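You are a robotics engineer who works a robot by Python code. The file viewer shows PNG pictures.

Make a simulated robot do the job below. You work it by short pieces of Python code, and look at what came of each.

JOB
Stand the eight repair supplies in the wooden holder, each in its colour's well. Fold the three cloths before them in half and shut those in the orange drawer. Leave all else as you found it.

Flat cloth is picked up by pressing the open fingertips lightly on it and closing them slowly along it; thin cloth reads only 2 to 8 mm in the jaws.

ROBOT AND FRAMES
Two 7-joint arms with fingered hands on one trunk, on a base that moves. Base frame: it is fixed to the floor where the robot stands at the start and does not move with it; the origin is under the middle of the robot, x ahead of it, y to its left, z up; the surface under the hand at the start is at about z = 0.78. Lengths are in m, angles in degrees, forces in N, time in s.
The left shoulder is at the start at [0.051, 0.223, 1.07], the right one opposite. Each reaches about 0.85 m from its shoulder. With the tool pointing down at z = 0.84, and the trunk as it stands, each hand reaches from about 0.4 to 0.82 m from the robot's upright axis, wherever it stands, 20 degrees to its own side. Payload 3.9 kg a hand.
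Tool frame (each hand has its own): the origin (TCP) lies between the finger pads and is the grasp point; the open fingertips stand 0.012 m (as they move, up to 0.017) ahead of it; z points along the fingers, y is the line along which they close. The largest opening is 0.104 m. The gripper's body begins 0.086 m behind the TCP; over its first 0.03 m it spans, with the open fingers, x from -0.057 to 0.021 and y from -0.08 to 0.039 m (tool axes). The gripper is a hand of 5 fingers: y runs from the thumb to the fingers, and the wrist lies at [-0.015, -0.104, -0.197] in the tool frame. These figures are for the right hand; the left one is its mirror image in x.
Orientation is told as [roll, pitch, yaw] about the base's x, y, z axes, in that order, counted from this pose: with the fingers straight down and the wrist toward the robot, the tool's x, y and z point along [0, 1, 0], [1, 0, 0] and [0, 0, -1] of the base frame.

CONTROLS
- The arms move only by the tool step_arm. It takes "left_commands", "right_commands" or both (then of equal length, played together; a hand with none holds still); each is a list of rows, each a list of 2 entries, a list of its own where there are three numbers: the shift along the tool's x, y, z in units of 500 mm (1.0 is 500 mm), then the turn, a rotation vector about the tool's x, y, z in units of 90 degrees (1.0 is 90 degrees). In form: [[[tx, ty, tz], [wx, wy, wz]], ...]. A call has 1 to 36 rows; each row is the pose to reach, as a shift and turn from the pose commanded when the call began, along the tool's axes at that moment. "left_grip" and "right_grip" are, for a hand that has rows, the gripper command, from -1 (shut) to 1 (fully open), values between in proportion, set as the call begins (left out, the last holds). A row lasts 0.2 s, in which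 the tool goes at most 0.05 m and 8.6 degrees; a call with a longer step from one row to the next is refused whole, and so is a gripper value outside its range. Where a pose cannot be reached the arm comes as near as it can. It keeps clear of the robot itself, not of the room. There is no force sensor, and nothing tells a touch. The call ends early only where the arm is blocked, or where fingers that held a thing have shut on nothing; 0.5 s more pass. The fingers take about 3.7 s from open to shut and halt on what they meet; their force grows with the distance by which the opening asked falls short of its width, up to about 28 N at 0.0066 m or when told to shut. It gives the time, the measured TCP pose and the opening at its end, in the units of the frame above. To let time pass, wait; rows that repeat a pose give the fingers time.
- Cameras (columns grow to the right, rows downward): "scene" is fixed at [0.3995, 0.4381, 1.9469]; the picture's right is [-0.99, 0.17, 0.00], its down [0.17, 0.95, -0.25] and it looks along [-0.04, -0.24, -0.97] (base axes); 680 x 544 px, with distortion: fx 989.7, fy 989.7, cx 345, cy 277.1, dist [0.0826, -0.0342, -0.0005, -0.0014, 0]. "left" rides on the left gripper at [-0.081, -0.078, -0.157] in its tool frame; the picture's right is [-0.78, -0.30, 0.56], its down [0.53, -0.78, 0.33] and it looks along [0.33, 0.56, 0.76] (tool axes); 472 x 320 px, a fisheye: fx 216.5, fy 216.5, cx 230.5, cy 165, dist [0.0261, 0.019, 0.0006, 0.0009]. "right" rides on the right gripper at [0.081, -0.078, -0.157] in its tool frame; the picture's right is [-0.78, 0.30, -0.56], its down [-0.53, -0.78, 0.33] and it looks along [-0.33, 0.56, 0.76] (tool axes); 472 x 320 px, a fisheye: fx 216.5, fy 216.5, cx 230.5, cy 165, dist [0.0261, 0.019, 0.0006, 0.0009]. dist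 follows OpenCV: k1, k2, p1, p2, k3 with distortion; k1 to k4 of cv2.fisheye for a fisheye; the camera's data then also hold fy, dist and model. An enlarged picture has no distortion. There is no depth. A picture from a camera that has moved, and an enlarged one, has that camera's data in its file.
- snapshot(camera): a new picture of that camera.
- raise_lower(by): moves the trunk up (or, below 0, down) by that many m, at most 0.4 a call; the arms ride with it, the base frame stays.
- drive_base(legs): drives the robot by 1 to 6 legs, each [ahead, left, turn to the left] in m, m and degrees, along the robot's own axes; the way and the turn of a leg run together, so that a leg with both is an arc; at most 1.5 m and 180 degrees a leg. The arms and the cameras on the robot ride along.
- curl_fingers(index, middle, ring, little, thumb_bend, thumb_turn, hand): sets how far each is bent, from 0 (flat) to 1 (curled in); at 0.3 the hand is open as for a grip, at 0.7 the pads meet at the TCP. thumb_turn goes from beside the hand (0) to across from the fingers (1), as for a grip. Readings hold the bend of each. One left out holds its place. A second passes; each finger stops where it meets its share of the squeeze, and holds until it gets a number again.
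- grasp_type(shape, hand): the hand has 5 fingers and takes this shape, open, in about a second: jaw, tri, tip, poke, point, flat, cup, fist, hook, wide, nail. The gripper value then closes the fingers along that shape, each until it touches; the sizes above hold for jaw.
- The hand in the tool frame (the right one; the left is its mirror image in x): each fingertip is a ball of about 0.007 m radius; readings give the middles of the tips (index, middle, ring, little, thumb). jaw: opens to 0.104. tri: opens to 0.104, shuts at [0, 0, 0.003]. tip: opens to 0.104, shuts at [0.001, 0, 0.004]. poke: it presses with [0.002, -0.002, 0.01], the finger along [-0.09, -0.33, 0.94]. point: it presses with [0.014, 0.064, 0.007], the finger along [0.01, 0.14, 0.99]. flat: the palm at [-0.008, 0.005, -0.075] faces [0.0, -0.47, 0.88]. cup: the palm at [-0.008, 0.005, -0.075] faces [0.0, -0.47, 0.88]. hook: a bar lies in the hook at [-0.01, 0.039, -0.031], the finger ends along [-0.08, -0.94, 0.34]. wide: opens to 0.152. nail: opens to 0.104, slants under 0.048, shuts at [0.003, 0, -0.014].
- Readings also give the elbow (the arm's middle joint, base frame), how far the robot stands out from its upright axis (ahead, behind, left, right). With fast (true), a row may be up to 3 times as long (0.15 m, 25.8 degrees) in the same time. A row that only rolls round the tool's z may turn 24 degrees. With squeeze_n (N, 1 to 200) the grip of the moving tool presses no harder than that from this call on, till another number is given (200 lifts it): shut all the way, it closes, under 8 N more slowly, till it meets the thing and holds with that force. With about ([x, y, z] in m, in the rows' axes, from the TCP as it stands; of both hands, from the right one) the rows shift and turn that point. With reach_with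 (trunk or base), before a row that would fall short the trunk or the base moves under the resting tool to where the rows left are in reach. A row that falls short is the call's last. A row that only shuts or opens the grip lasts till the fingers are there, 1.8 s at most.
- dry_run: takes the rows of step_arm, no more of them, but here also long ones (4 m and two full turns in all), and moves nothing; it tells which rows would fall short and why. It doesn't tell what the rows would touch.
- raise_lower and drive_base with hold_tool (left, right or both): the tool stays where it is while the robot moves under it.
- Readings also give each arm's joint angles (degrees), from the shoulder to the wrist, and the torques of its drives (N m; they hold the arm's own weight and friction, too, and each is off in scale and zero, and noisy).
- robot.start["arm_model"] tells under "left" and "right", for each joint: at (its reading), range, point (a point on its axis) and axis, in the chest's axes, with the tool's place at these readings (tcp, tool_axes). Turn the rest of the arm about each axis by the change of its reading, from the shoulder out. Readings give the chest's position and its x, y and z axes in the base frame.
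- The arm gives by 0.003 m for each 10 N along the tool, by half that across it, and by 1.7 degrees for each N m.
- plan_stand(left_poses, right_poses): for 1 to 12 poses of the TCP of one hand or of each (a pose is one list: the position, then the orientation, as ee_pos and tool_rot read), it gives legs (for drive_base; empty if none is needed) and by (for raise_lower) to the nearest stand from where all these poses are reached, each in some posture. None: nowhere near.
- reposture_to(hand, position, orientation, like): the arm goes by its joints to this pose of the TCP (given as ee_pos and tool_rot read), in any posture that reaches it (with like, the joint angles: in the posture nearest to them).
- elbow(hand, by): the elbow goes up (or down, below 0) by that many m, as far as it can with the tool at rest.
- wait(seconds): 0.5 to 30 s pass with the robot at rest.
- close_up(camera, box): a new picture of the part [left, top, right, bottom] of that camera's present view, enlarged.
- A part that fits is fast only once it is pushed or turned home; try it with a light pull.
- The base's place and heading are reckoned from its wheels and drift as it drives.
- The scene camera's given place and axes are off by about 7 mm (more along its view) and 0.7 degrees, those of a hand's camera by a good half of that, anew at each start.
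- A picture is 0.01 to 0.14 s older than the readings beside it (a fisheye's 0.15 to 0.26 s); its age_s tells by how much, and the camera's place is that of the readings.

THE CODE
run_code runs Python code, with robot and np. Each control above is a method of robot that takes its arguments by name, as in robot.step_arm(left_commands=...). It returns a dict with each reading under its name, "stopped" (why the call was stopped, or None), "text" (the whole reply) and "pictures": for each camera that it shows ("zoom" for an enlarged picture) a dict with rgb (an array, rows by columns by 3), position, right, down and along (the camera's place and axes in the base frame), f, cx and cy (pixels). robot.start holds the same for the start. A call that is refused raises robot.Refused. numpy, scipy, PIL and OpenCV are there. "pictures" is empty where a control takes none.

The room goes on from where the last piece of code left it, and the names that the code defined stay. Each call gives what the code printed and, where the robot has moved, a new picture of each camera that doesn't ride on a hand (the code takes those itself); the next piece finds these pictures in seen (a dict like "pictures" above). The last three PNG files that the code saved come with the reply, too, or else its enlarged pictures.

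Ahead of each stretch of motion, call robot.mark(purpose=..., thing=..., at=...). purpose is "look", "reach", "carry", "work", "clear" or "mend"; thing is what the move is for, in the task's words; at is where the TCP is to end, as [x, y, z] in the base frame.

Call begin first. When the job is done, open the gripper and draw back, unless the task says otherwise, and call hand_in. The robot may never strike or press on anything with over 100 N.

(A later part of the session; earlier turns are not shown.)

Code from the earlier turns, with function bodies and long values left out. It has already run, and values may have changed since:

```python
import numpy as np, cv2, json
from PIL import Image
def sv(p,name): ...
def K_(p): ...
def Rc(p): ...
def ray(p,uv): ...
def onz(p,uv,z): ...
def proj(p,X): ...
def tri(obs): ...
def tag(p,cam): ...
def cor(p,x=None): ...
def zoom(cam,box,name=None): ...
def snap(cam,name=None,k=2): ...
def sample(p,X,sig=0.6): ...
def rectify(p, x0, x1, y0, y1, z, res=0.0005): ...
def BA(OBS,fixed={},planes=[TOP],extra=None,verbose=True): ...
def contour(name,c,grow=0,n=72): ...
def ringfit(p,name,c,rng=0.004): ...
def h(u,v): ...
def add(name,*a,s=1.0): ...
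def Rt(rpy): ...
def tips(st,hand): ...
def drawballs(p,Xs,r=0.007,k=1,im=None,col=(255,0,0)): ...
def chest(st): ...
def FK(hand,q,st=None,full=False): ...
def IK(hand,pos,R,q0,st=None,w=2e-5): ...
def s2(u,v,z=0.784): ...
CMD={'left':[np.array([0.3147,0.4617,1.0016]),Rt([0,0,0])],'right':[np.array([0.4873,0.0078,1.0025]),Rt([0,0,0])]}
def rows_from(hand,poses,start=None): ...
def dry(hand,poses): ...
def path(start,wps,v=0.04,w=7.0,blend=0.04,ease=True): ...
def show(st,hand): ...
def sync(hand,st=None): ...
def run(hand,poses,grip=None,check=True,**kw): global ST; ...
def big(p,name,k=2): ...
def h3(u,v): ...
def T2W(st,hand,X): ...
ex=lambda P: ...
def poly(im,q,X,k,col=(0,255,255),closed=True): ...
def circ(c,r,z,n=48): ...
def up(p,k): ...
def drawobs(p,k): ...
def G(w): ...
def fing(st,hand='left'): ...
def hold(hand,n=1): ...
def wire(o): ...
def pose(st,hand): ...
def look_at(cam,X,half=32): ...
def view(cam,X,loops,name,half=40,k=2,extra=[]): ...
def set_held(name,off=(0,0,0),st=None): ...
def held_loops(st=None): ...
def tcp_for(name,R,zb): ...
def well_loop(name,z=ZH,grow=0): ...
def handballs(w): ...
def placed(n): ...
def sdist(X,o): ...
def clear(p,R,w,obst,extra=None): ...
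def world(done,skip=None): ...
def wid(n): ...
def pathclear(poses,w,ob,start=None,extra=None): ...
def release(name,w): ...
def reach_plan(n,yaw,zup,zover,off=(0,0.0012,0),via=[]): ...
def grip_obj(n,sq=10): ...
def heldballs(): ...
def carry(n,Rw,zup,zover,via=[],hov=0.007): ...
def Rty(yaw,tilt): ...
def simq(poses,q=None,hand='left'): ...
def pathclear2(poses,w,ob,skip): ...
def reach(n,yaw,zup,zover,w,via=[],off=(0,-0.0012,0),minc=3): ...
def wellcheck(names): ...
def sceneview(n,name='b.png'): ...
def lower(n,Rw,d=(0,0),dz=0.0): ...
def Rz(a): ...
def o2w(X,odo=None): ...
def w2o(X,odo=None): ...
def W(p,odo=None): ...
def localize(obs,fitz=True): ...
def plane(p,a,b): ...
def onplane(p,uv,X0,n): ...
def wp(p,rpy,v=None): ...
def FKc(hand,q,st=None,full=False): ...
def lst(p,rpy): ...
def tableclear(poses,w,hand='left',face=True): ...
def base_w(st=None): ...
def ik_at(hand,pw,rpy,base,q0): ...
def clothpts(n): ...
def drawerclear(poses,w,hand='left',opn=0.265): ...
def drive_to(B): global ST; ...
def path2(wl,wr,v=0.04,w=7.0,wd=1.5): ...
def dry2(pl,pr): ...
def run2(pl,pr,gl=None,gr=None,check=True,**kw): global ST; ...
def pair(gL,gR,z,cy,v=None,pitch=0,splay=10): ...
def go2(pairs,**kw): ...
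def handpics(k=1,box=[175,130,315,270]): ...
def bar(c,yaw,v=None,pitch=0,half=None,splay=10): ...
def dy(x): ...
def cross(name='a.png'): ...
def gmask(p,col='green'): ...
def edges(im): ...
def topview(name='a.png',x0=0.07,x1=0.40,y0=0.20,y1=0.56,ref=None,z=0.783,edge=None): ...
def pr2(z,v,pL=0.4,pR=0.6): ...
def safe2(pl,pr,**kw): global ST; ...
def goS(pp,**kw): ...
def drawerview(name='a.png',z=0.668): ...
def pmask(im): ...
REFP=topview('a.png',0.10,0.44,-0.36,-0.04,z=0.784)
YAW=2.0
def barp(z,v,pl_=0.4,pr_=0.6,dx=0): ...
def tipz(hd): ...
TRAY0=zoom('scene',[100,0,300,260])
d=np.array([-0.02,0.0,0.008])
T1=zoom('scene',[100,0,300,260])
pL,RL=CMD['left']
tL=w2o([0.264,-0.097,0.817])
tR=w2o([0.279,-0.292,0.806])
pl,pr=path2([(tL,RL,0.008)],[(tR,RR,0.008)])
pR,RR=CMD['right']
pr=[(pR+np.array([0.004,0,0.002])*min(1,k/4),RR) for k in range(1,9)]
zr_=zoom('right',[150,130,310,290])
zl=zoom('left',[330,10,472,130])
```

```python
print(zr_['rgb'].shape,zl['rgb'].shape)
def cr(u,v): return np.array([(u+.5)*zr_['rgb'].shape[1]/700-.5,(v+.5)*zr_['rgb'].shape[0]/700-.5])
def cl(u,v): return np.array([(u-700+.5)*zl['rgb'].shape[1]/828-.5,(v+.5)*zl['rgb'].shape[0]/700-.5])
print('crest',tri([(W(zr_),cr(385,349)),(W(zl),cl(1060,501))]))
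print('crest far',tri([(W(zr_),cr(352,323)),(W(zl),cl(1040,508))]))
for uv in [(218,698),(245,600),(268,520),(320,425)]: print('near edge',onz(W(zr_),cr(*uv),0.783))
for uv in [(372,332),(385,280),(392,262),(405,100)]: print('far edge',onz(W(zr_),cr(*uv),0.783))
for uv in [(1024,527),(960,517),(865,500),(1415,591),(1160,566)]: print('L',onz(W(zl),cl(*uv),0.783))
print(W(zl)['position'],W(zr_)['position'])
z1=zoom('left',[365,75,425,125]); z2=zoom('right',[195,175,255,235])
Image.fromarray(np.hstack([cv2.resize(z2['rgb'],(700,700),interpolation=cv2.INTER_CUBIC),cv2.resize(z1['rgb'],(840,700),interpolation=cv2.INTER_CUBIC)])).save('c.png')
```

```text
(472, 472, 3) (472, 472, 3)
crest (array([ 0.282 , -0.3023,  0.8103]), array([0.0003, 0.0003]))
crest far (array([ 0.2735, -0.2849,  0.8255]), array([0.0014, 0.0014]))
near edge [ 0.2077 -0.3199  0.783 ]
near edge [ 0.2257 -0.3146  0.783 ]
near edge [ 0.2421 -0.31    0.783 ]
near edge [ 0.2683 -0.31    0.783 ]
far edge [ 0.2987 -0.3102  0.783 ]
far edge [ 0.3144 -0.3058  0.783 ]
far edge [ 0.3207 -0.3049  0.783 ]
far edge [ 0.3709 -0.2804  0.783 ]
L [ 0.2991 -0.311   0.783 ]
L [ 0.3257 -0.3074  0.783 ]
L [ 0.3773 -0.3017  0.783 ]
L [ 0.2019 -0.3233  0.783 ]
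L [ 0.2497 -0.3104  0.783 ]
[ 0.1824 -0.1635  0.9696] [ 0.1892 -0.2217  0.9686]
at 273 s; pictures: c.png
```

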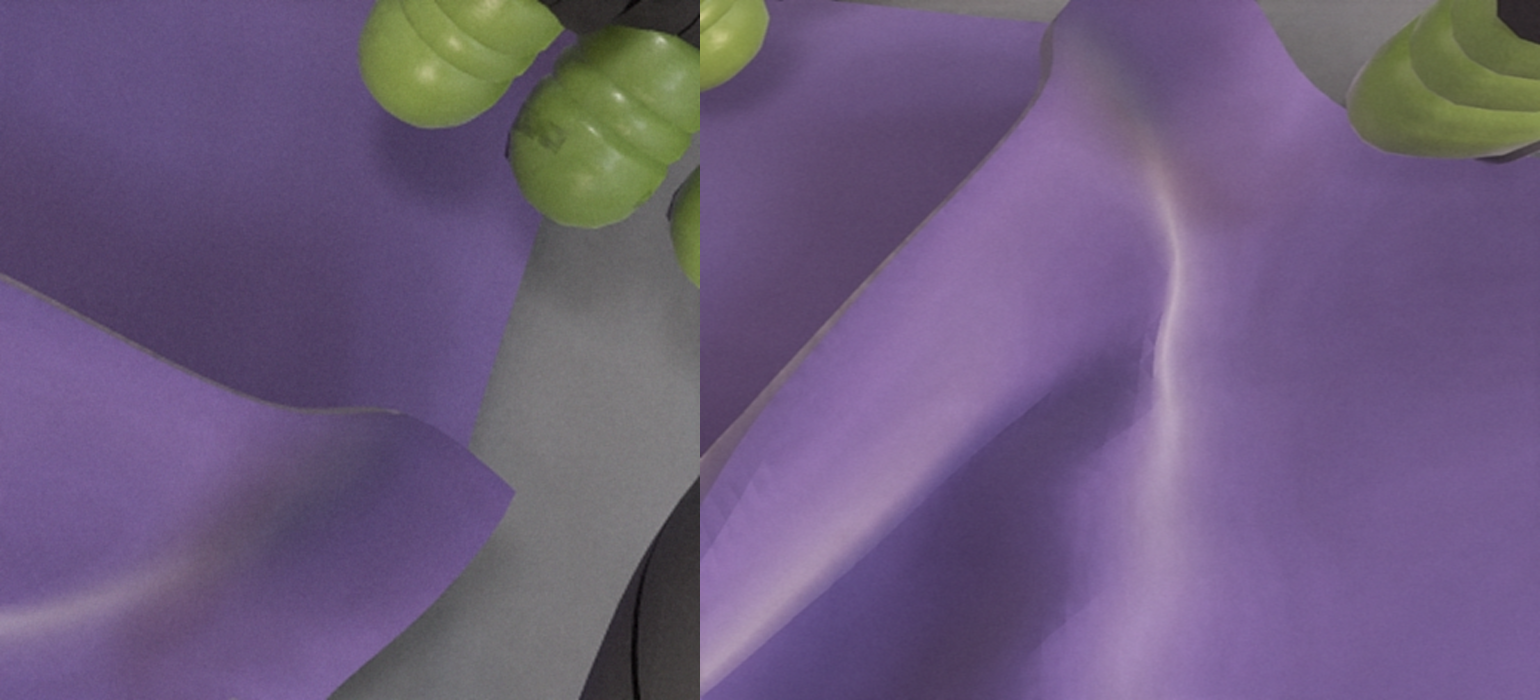

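```python
robot.mark(purpose='mend',thing='purple cloth',at=[0.248,-0.291,0.7935])
Rm=bar((0,0,0),YAW,pitch=-4)[1][1]
pr=[(w2o([0.275,-0.2912,0.805]),bar((0,0,0),YAW,pitch=-2)[1][1]),(w2o([0.2685,-0.2907,0.801]),Rm),(w2o([0.268,-0.2907,0.796]),Rm),(w2o([0.268,-0.2907,0.7922]),Rm)]
safe2(hold('left',4),pr); tipz('right')
n=10
pr=[(w2o(np.array([0.268,-0.2907,0.7922])+np.array([-0.020,0,0.0011])*k/n),Rm) for k in range(1,n+1)]
safe2(hold('left',n),pr,gr=1.0); tipz('right')
ps=topview('a.png',0.10,0.44,-0.36,-0.04,ref=REFP,z=0.784,edge=pmask); cross('b.png')
```

```text
t=274.2 left world [ 0.2645 -0.0973  0.816 ] rot [-0.2, 0.1, -7.6] w 0.0
  bend [0.67, 0.7, 0.72, 0.72, 0.71, 1.0] w 0.0 tips [[-0.0043, 0.0064, 0.0053], [0.0119, 0.0084, 0.004], [0.0281, -0.0001, 0.0], [0.0424, 0.0019, -0.0127], [0.0027, -0.0027, 0.0012]]
t=274.2 right world [ 0.2688 -0.2905  0.7936] rot [-0.9, -3.9, 12.4] w 0.0503
  bend [0.51, 0.51, 0.51, 0.51, 0.5, 1.0] w 0.0503 tips [[0.0062, 0.0322, 0.004], [-0.0117, 0.032, 0.0041], [-0.028, 0.0318, -0.0006], [-0.0411, 0.0349, -0.0119], [-0.001, -0.0342, 0.0025]]
right tips z [13.2 13.4 18.3 10.3]
t=276.7 left world [ 0.2643 -0.0976  0.8159] rot [-0.2, 0.1, -7.6] w 0.0
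  bend [0.67, 0.7, 0.72, 0.72, 0.71, 1.0] w 0.0 tips [[-0.0043, 0.0064, 0.0053], [0.0119, 0.0084, 0.004], [0.0281, -0.0001, 0.0], [0.0424, 0.0019, -0.0127], [0.0027, -0.0027, 0.0012]]
t=276.7 right world [ 0.2479 -0.2913  0.7936] rot [-0.9, -3.7, 12.4] w 0.0999
  bend [0.3, 0.3, 0.3, 0.3, 0.2, 0.98] w 0.0999 tips [[0.0056, 0.0574, 0.0034], [-0.011, 0.0588, 0.0044], [-0.0282, 0.0593, 0.0011], [-0.0428, 0.0567, -0.0187], [-0.0006, -0.059, 0.0018]]
right tips z [15.3 14.7 18.3  9.5]
at 277 s; pictures: scene, a.png, b.png
```

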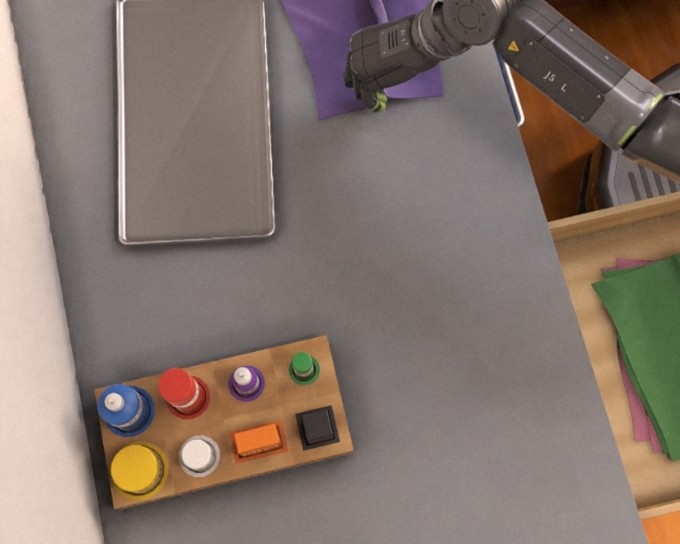

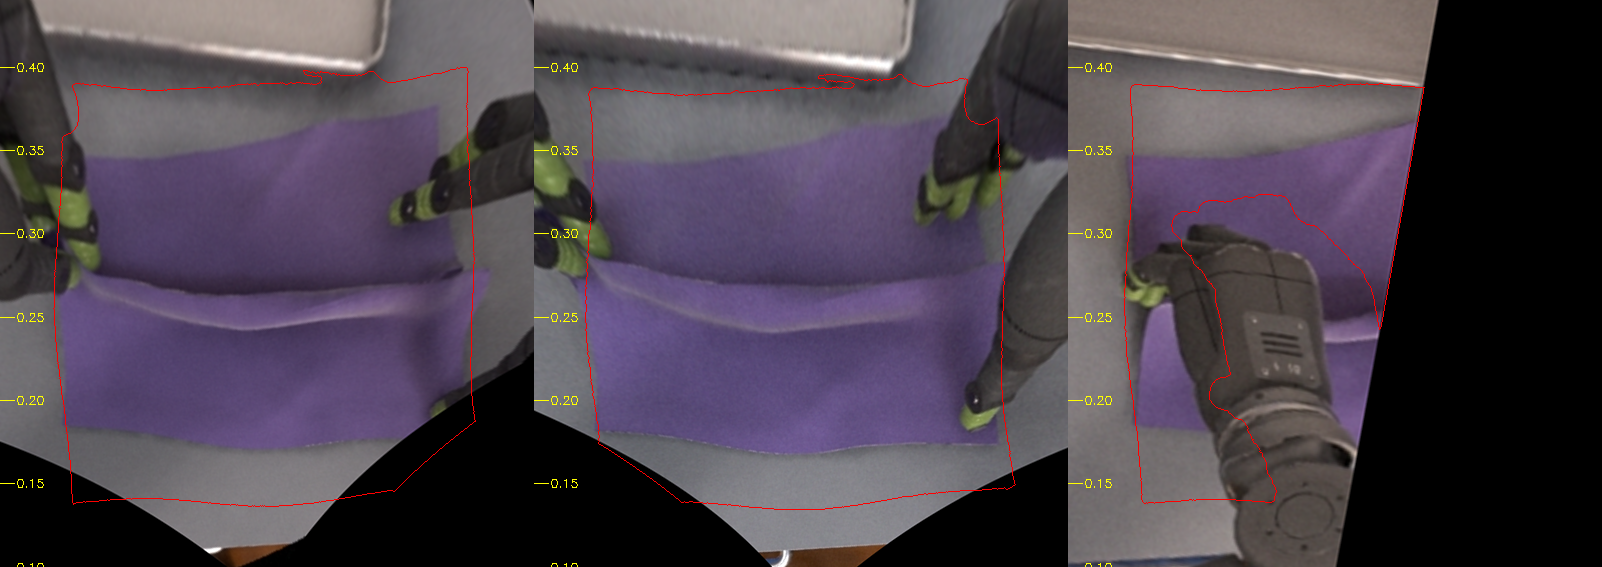

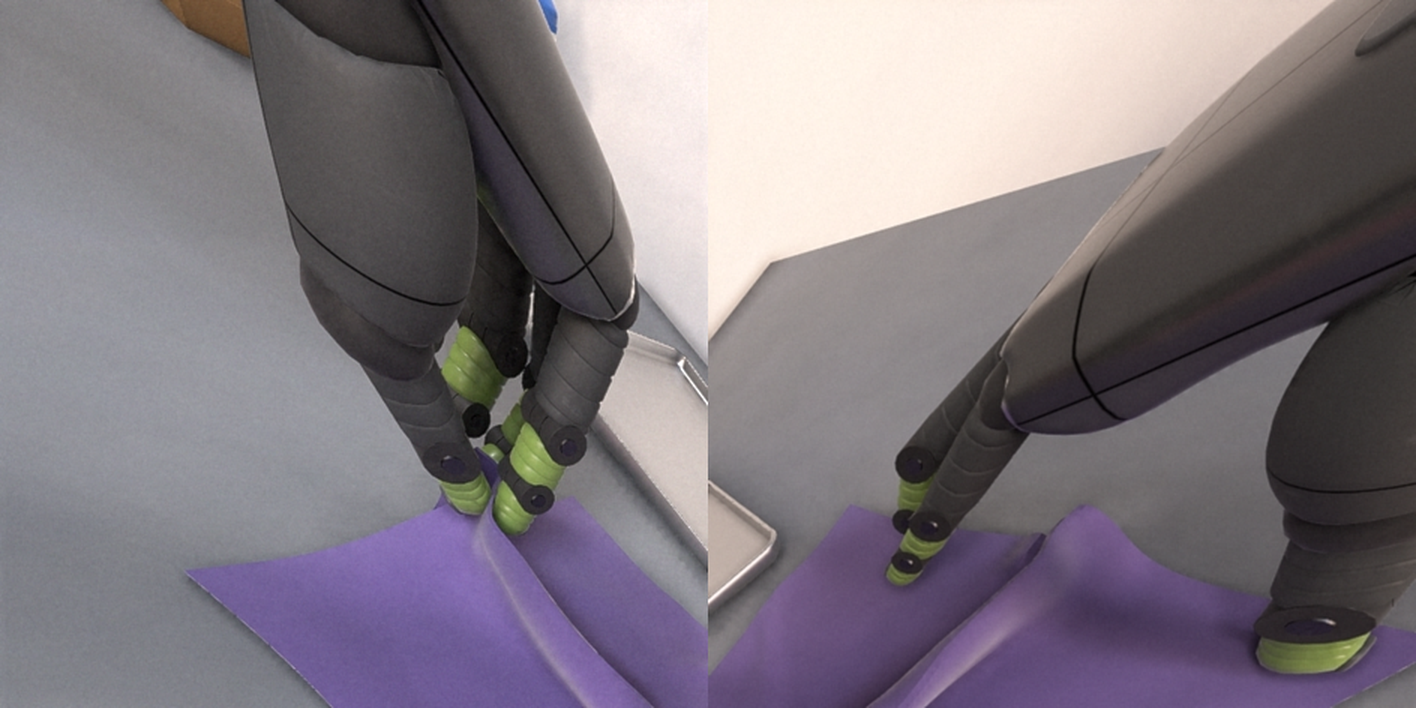

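```python
robot.mark(purpose='mend',thing='purple cloth',at=[0.262,-0.292,0.791])
RP=lambda q:bar((0,0,0),YAW,pitch=q)[1][1]
seq=[((0.248,0.800),-3),((0.250,0.803),-1),((0.253,0.803),1),((0.257,0.802),2.5),((0.260,0.800),3),((0.262,0.798),3),((0.2625,0.795),3),((0.2625,0.7926),3)]
pr=[(w2o([x,-0.2915,z]),RP(q)) for (x,z),q in seq]
safe2(hold('left',len(pr)),pr,gr=G(0.066)); tipz('right')
robot.mark(purpose='work',thing='purple cloth',at=[0.262,-0.292,0.791])
n=7
pr=[(w2o([0.2625,-0.2915,0.7926-0.0014*k/n]),RP(3)) for k in range(1,n+1)]
safe2(hold('left',n),pr,gr=G(0.028)); tipz('right')
ps=topview('a.png',0.10,0.44,-0.36,-0.04,ref=REFP,z=0.784,edge=pmask); cross('b.png')
```

```text
t=278.7 left world [ 0.2643 -0.0974  0.8162] rot [-0.2, 0.1, -7.6] w 0.0
  bend [0.67, 0.7, 0.72, 0.72, 0.71, 1.0] w 0.0 tips [[-0.0043, 0.0064, 0.0053], [0.0119, 0.0084, 0.004], [0.0281, -0.0001, 0.0], [0.0424, 0.0019, -0.0127], [0.0027, -0.0027, 0.0012]]
t=278.7 right world [ 0.2628 -0.2916  0.7935] rot [0.3, 2.9, 12.5] w 0.0654
  bend [0.45, 0.45, 0.44, 0.44, 0.45, 0.99] w 0.0654 tips [[0.005, 0.0401, 0.0042], [-0.0117, 0.0403, 0.0036], [-0.0278, 0.0409, 0.0012], [-0.0433, 0.0426, -0.012], [-0.0002, -0.0414, 0.0034]]
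right tips z [ 8.8  9.3 11.6 13.7]
t=281.6 left world [ 0.2642 -0.0975  0.8161] rot [-0.2, 0.1, -7.6] w 0.0
  bend [0.67, 0.7, 0.72, 0.72, 0.71, 1.0] w 0.0 tips [[-0.0043, 0.0064, 0.0053], [0.0119, 0.0084, 0.004], [0.0281, -0.0001, 0.0], [0.0424, 0.0019, -0.0127], [0.0027, -0.0027, 0.0012]]
t=281.6 right world [ 0.2631 -0.2915  0.7923] rot [0.3, 3.0, 12.5] w 0.0144
  bend [0.67, 0.65, 0.69, 0.69, 0.65, 1.0] w 0.0144 tips [[0.0037, 0.0131, 0.0025], [-0.0112, 0.0143, 0.0039], [-0.0275, 0.0087, -0.0002], [-0.0429, 0.011, -0.0122], [-0.0004, -0.0154, 0.0033]]
right tips z [10.6  9.1 13.4 11.3]
at 282 s; pictures: scene, a.png, b.png
```

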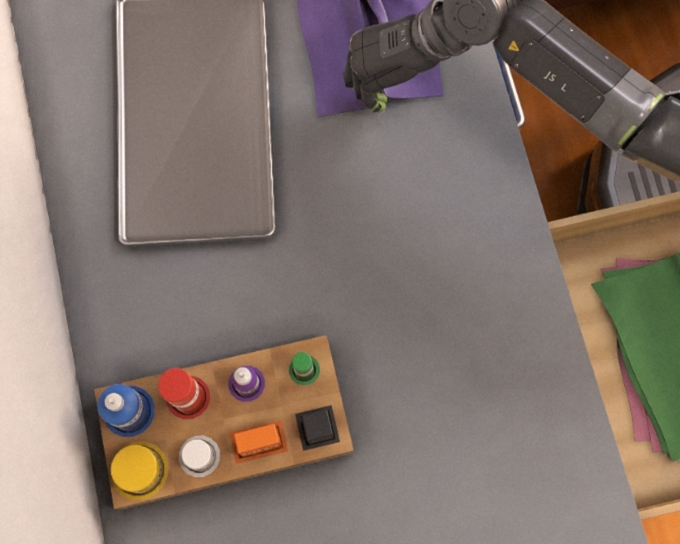

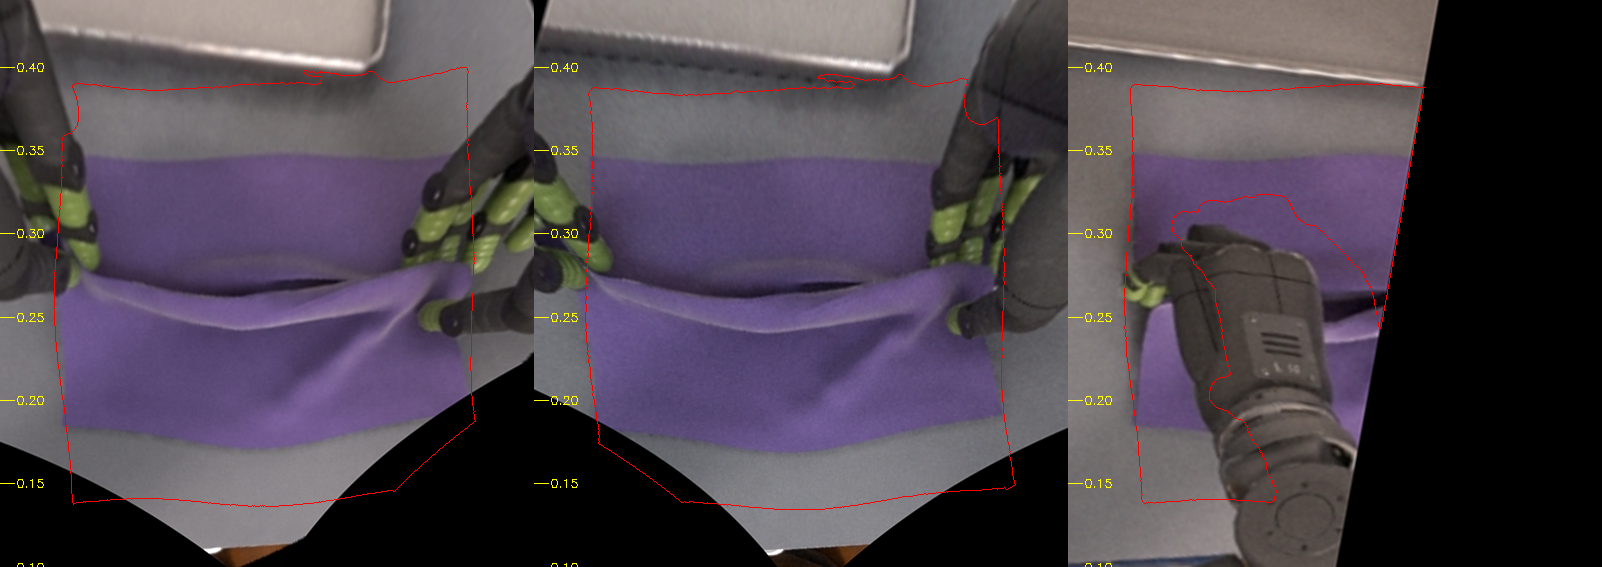

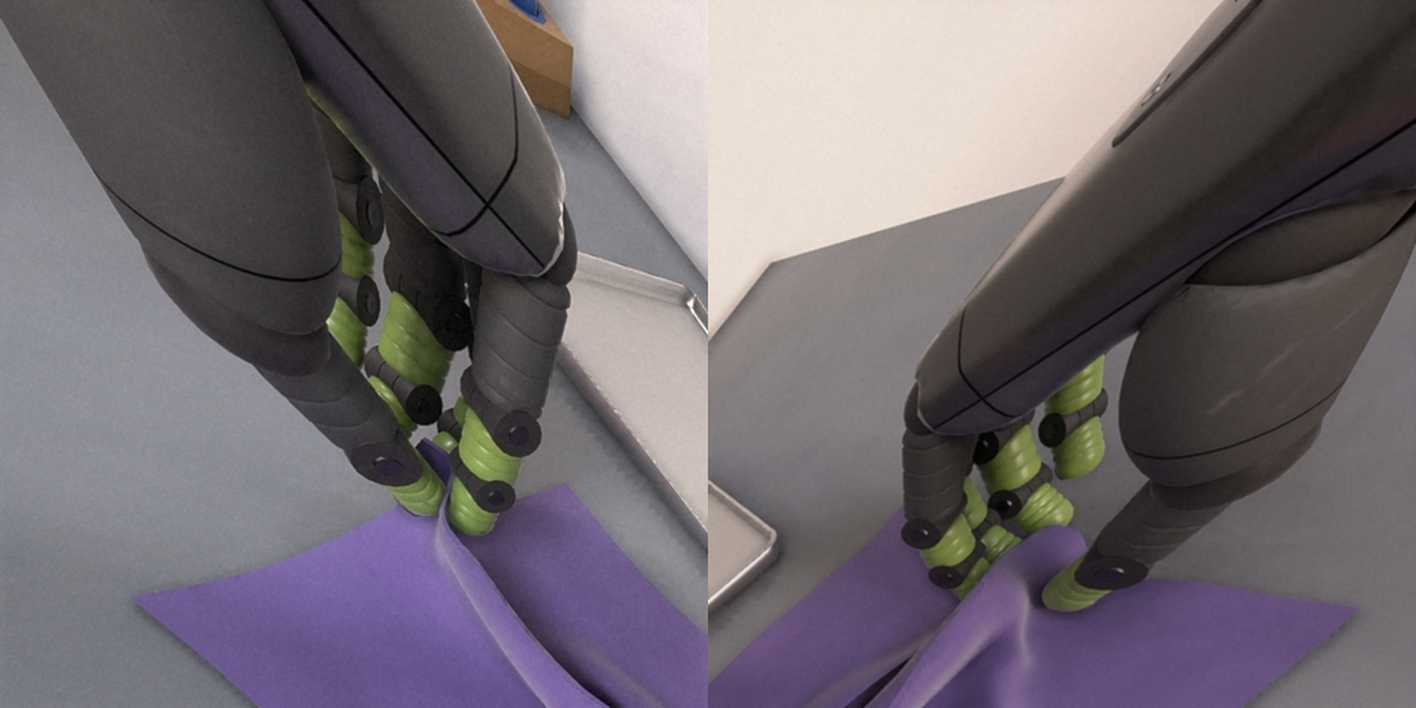

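```python
robot.mark(purpose='work',thing='purple cloth',at=[0.264,-0.292,0.796])
pr=[(w2o([0.264,-0.2915,z]),RP(q)) for z,q in ((0.794,2),(0.7955,1),(0.796,0),(0.796,0),(0.796,0))]
safe2(hold('left',5),pr,gr=-1,squeeze_n=20)
cross('b.png')
pL,RL=CMD['left']; pR,RR=CMD['right']
robot.mark(purpose='work',thing='purple cloth',at=[0.264,-0.097,0.915])
pl,pr=path2([(w2o([0.264,-0.0965,0.825]),RL,0.007),(w2o([0.262,-0.096,0.915]),RL,0.015)],[(w2o([0.266,-0.293,0.812]),RR,0.007),(w2o([0.269,-0.295,0.903]),RR,0.015)])
safe2(pl,pr)
a=snap('left','l.png'); b=snap('right','r.png')
```

```text
t=283.1 left world [ 0.2643 -0.0975  0.8161] rot [-0.2, 0.1, -7.6] w 0.0
  bend [0.67, 0.7, 0.72, 0.72, 0.71, 1.0] w 0.0 tips [[-0.0043, 0.0064, 0.0053], [0.0119, 0.0084, 0.004], [0.0281, -0.0001, 0.0], [0.0424, 0.0019, -0.0127], [0.0027, -0.0027, 0.0012]]
t=283.1 right world [ 0.264  -0.2921  0.7959] rot [-0.3, -0.1, 12.5] w 0.007
  bend [0.68, 0.69, 0.71, 0.7, 0.68, 1.0] w 0.007 tips [[0.0068, 0.0101, 0.0034], [-0.0114, 0.0099, 0.0031], [-0.0281, 0.005, -0.0004], [-0.043, 0.0073, -0.0111], [0.0012, -0.0049, -0.0001]]
t=285.7 left world [ 0.2623 -0.096   0.9147] rot [-0.2, 0.1, -7.6] w 0.0
  bend [0.67, 0.7, 0.72, 0.72, 0.71, 1.0] w 0.0 tips [[-0.0043, 0.0064, 0.0053], [0.0119, 0.0084, 0.004], [0.0281, -0.0001, 0.0], [0.0424, 0.0019, -0.0127], [0.0027, -0.0027, 0.0012]]
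t=285.7 right world [ 0.269  -0.2948  0.903 ] rot [-0.3, -0.1, 12.5] w 0.0032
  bend [0.68, 0.7, 0.71, 0.71, 0.69, 1.0] w 0.0032 tips [[0.0087, 0.0091, 0.0046], [-0.0105, 0.0071, 0.0029], [-0.028, 0.0036, 0.0001], [-0.0425, 0.0041, -0.0121], [0.0014, -0.0053, 0.0007]]
at 287 s; pictures: scene, b.png, l.png, r.png
```

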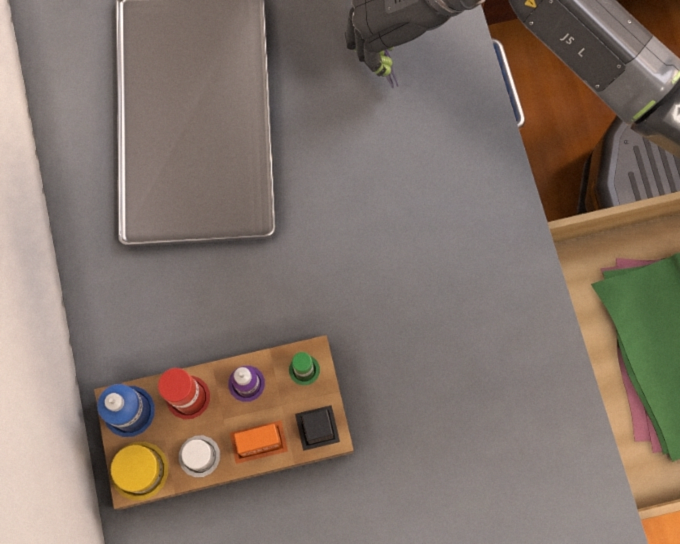

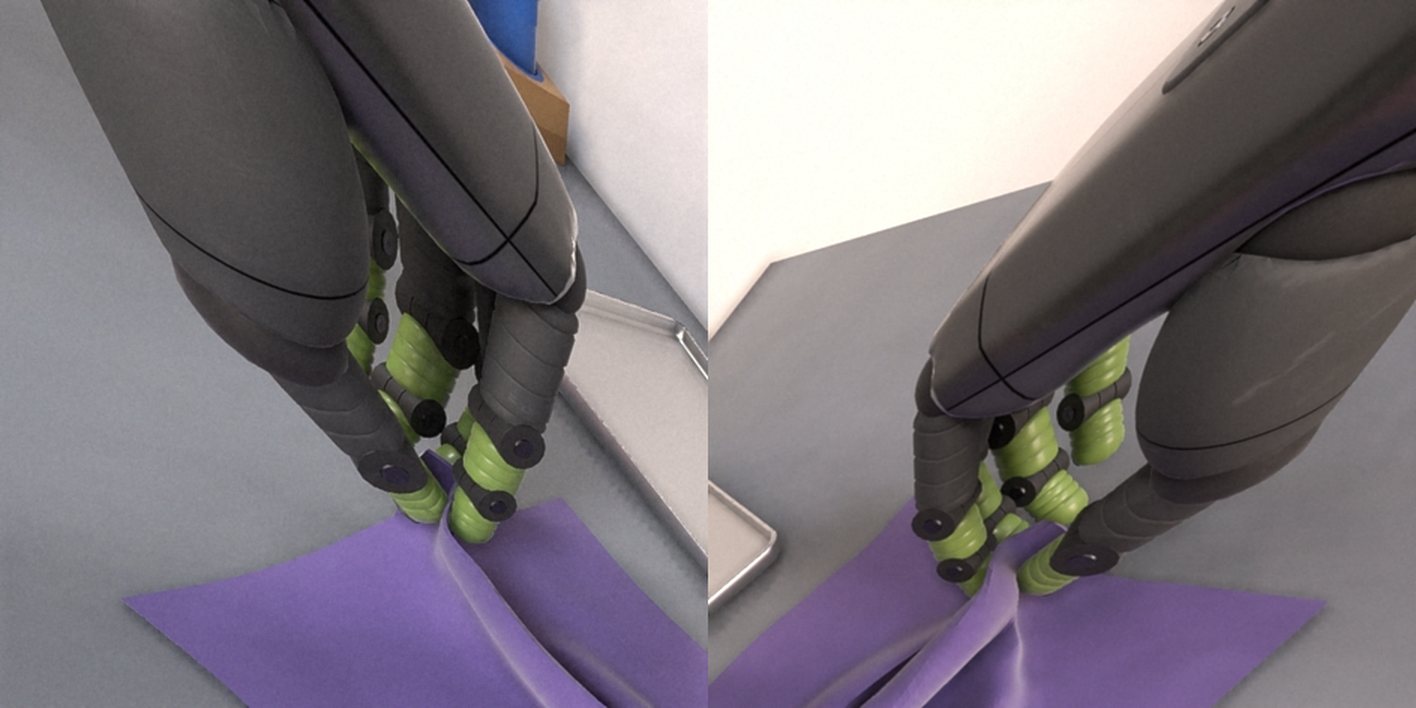

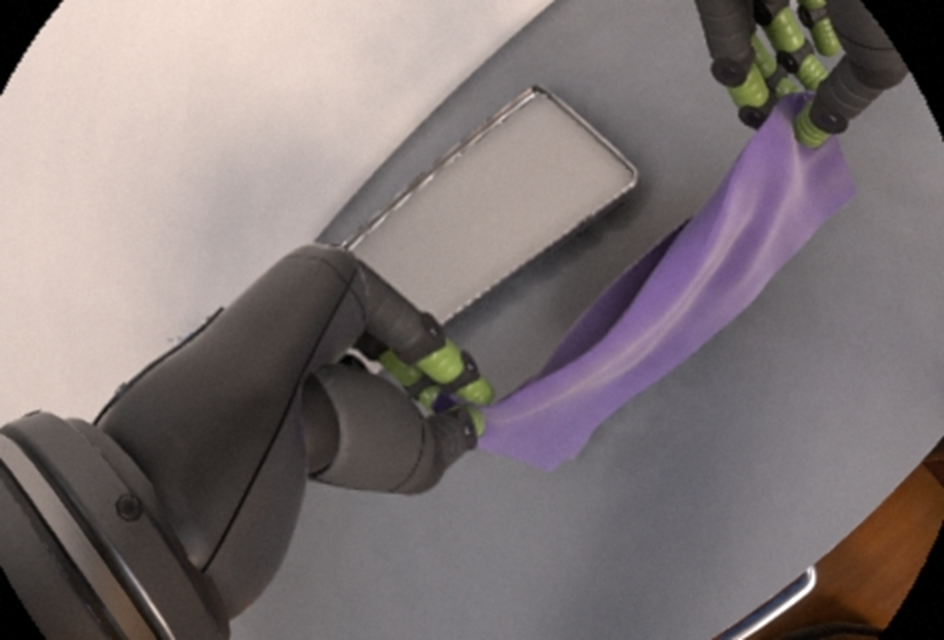

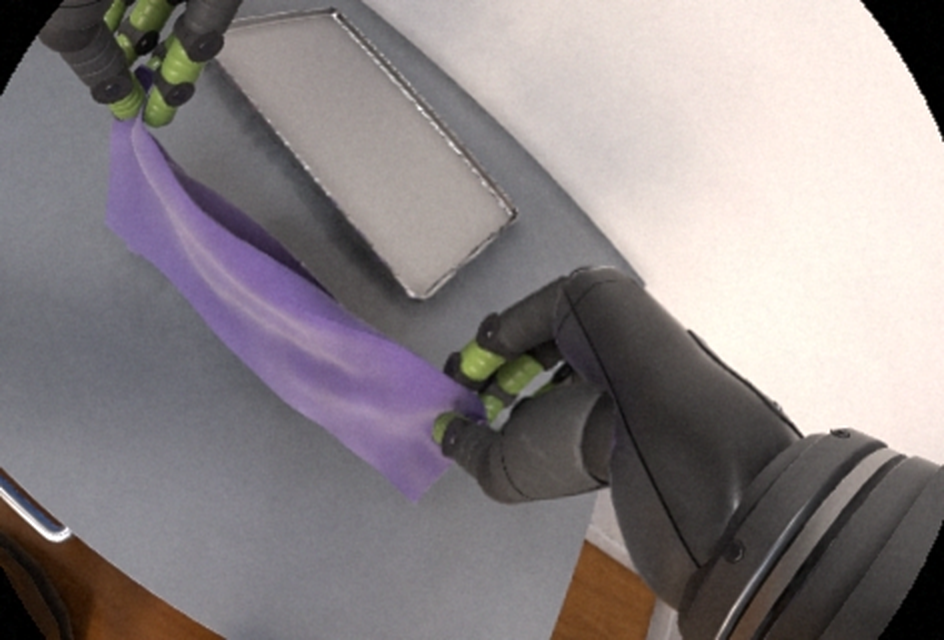

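```python
zl=zoom('left',[230,30,450,250]); zr_=zoom('right',[35,45,255,265])
Image.fromarray(np.hstack([cv2.resize(zl['rgb'],(800,800),interpolation=cv2.INTER_CUBIC),cv2.resize(zr_['rgb'],(800,800),interpolation=cv2.INTER_CUBIC)])).save('c.png')
zs=zoom('scene',[340,20,440,100]); Image.fromarray(zs['rgb']).save('b.png')
```

```text
at 287 s; pictures: c.png, b.png
```

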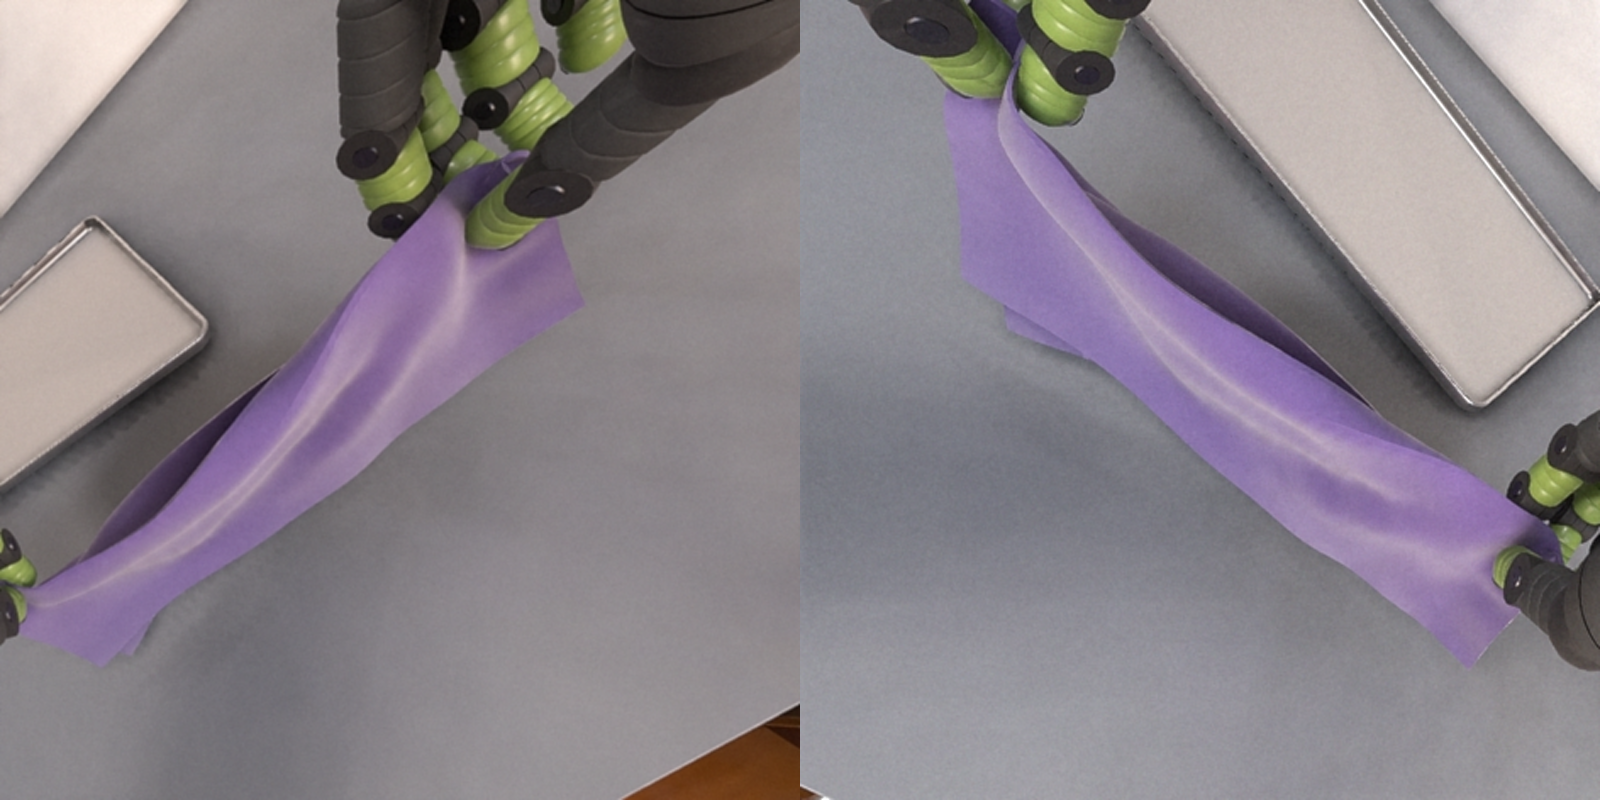

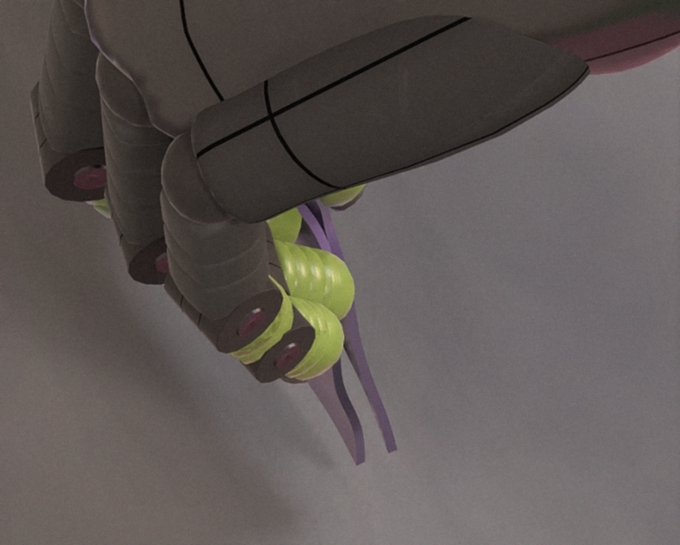

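```python
def cl(u,v): return np.array([(u+.5)*472/800-.5,(v+.5)*472/800-.5])
def cr(u,v): return np.array([(u-800+.5)*472/800-.5,(v+.5)*472/800-.5])
print('near left',tri([(W(zl),cl(102,667)),(W(zr_),cr(963,278)),(zs,np.array([392,451]))]))
print('far left',tri([(W(zl),cl(134,655)),(W(zr_),cr(1007,331)),(zs,np.array([360,463]))]))
print('near right',tri([(W(zl),cl(585,302)),(W(zr_),cr(1469,667))]))
```

```text
near left (array([ 0.2442, -0.0786,  0.8128]), array([0.0021, 0.0011, 0.0012]))
far left (array([ 0.2466, -0.09  ,  0.7855]), array([0.003 , 0.0019, 0.0012]))
near right (array([ 0.2448, -0.322 ,  0.8451]), array([0.0011, 0.0011]))
at 287 s; pictures: none, as the robot has not moved
```

```python
robot.mark(purpose='work',thing='purple cloth',at=[0.137,-0.096,0.80])
pL,RL=CMD['left']; pR,RR=CMD['right']
wl=[(w2o([x,-0.096,z]),RL,0.018) for x,z in ((0.245,0.888),(0.18,0.826),(0.137,0.801))]
wr=[(w2o([x,-0.295,z]),RR,0.018) for x,z in ((0.258,0.858),(0.212,0.814),(0.176,0.801))]
pl,pr=path2(wl,wr); t=dry2(pl,pr); assert 'fall short' not in t,t
safe2(pl,pr)
ps=topview('a.png',0.07,0.34,-0.36,-0.04,z=0.786); cross('b.png')
```

```text
t=289.6 left world [ 0.1376 -0.0958  0.8003] rot [-0.2, 0.1, -7.6] w 0.0
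  bend [0.67, 0.7, 0.72, 0.72, 0.71, 1.0] w 0.0 tips [[-0.0043, 0.0064, 0.0053], [0.0119, 0.0084, 0.004], [0.0281, -0.0001, 0.0], [0.0424, 0.0019, -0.0127], [0.0027, -0.0027, 0.0012]]
t=289.6 right world [ 0.176  -0.2952  0.8012] rot [-0.3, -0.2, 12.5] w 0.0032
  bend [0.68, 0.7, 0.71, 0.71, 0.69, 1.0] w 0.0032 tips [[0.0087, 0.0091, 0.0046], [-0.0105, 0.0071, 0.0029], [-0.028, 0.0036, 0.0001], [-0.0425, 0.0041, -0.0121], [0.0014, -0.0053, 0.0007]]
at 291 s; pictures: scene, a.png, b.png
```

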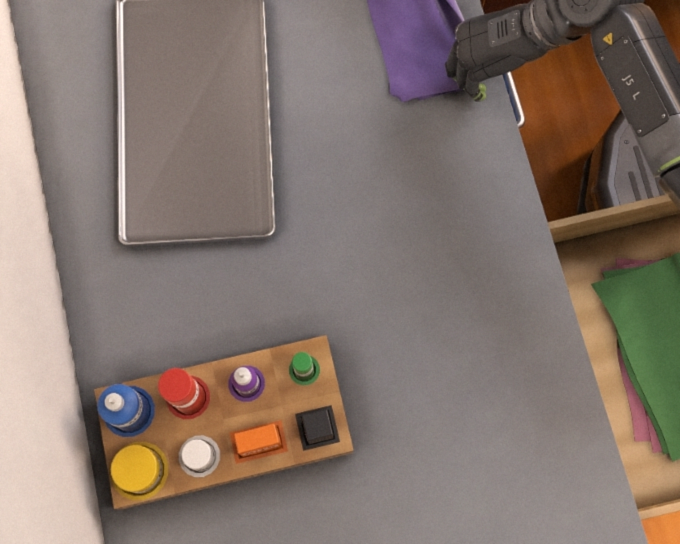

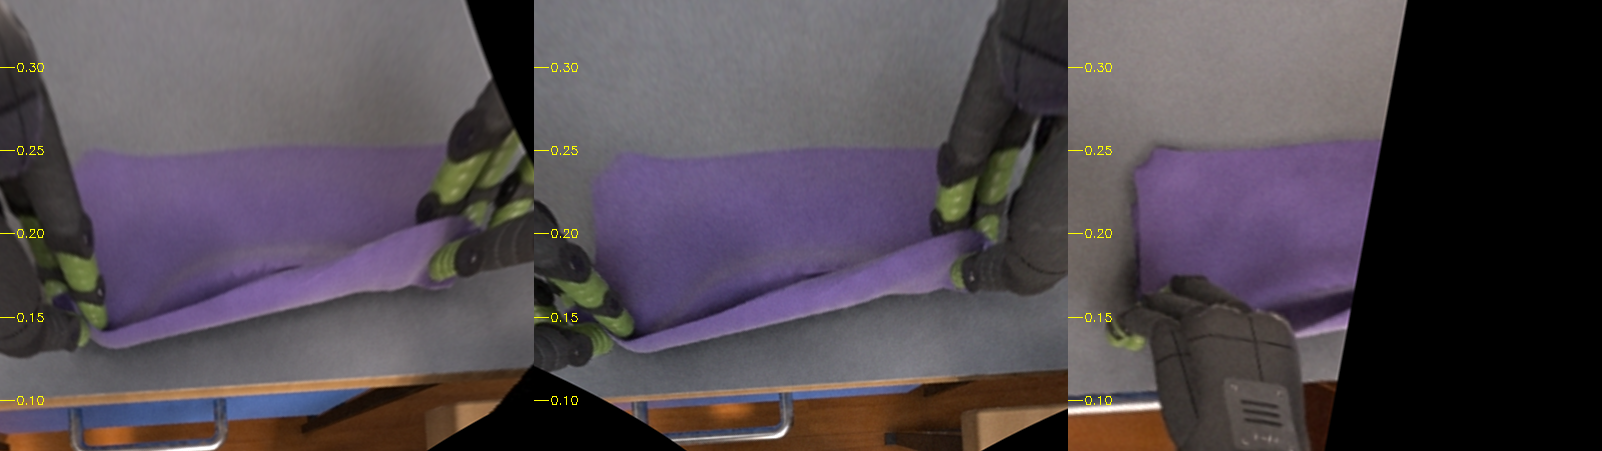

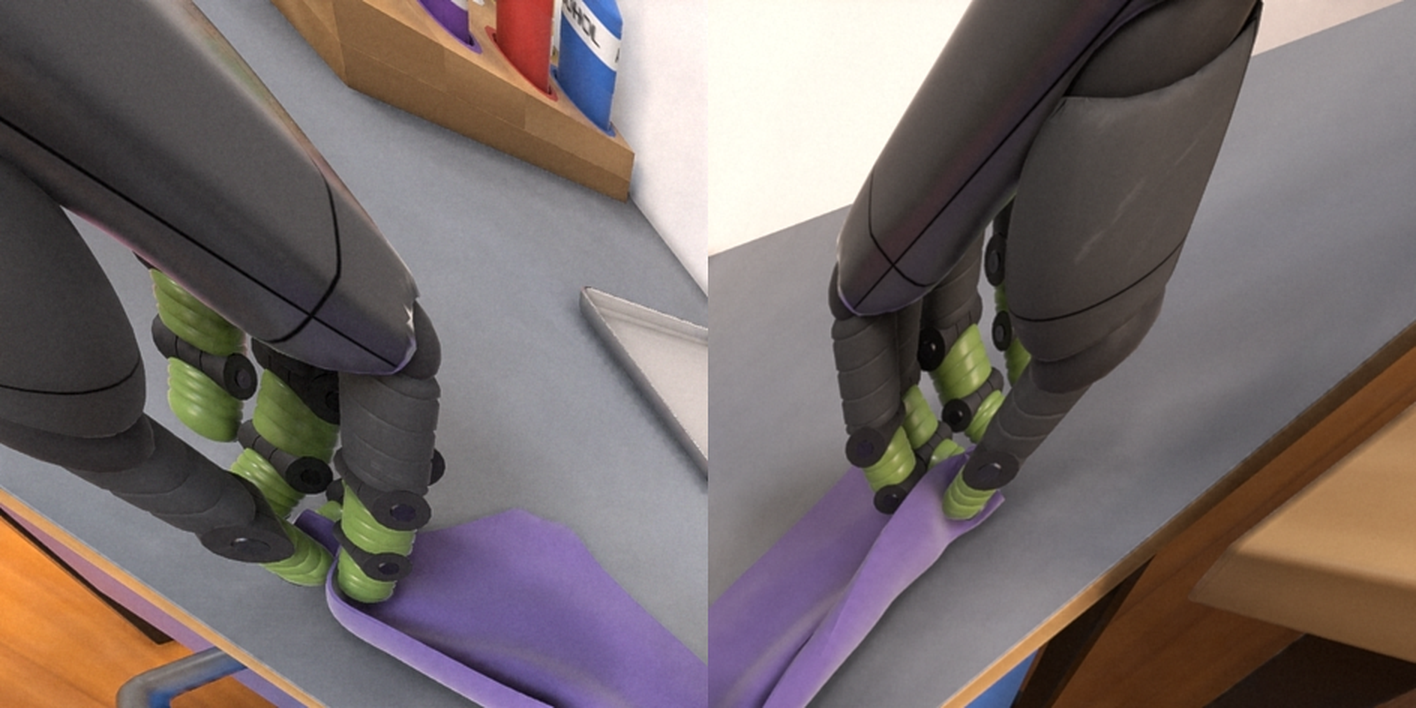

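```python
robot.mark(purpose='carry',thing='purple cloth',at=[0.04,0.385,0.93])
pL,RL=CMD['left']; pR,RR=CMD['right']
wl=[(w2o([0.145,-0.093,0.85]),RL,0.015),(w2o([0.135,-0.06,0.925]),RL,0.022),(w2o([0.04,0.135,0.93]),RL,0.032)]
wr=[(w2o([0.17,-0.292,0.83]),RR,0.015),(w2o([0.147,-0.259,0.888]),RR,0.022),(w2o([0.051,-0.064,0.89]),RR,0.032)]
pl,pr=path2(wl,wr); t=dry2(pl,pr); print(len(pl),t[:300]); assert 'fall short' not in t,t
safe2(pl,pr)
a=snap('left','l.png'); b=snap('right','r.png')
```

```text
16 every row is in reach
left fingertips at the last pose, as now bent (base frame): [[0.044, 0.136, 0.925], [0.047, 0.152, 0.926], [0.04, 0.169, 0.93], [0.045, 0.184, 0.943], [0.035, 0.145, 0.929]]
right fingertips at the last pose, as now bent (base frame): [[0.057, -0.047, 0.886], [0.06, -0.066, 0.8
t=295.0 left world [0.0405 0.1351 0.9284] rot [-0.3, 0.2, -7.6] w 0.0
  bend [0.67, 0.7, 0.72, 0.72, 0.71, 1.0] w 0.0 tips [[-0.0043, 0.0064, 0.0053], [0.0119, 0.0084, 0.004], [0.0281, -0.0001, 0.0], [0.0424, 0.0019, -0.0127], [0.0027, -0.0027, 0.0012]]
t=295.0 right world [ 0.0514 -0.0633  0.8886] rot [-0.4, 0.0, 12.6] w 0.0032
  bend [0.68, 0.7, 0.71, 0.71, 0.69, 1.0] w 0.0032 tips [[0.0087, 0.0091, 0.0046], [-0.0105, 0.0071, 0.0029], [-0.028, 0.0036, 0.0001], [-0.0425, 0.0041, -0.0121], [0.0014, -0.0053, 0.0007]]
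at 296 s; pictures: scene, l.png, r.png
```

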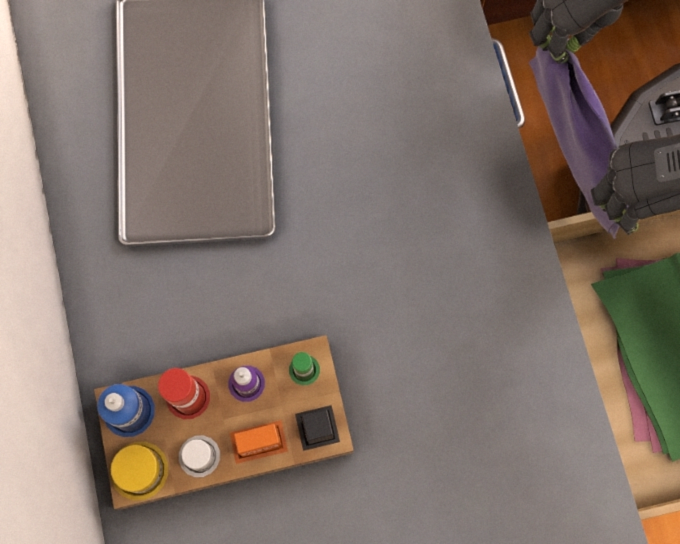

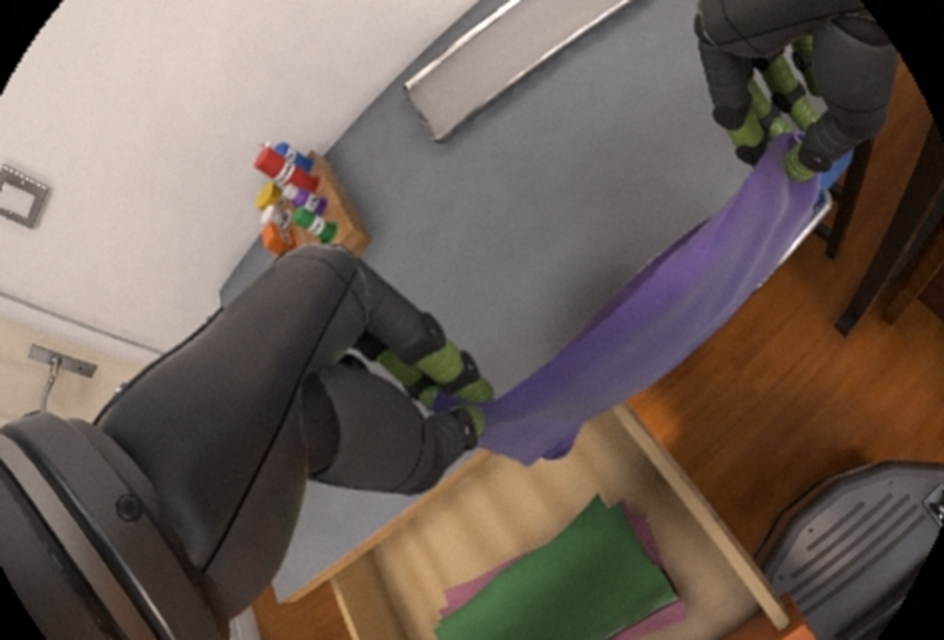

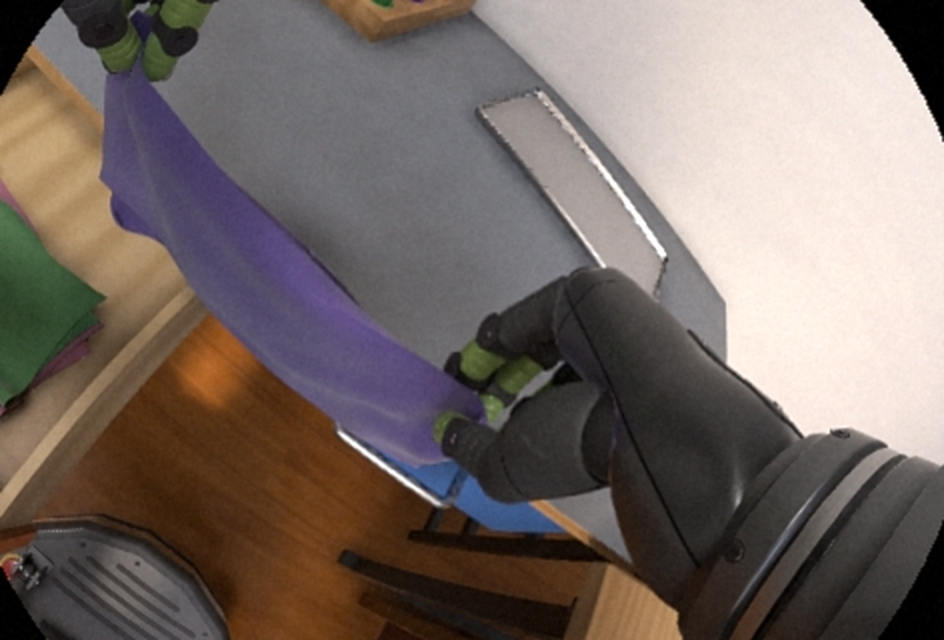

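```python
zs=zoom('scene',[510,20,680,250]); Image.fromarray(zs['rgb']).save('b.png')
z1=zoom('left',[230,180,310,260]); z2=zoom('right',[30,50,110,130])
Image.fromarray(np.hstack([cv2.resize(z1['rgb'],(700,700),interpolation=cv2.INTER_CUBIC),cv2.resize(z2['rgb'],(700,700),interpolation=cv2.INTER_CUBIC)])).save('c.png')
```

```text
at 296 s; pictures: b.png, c.png
```

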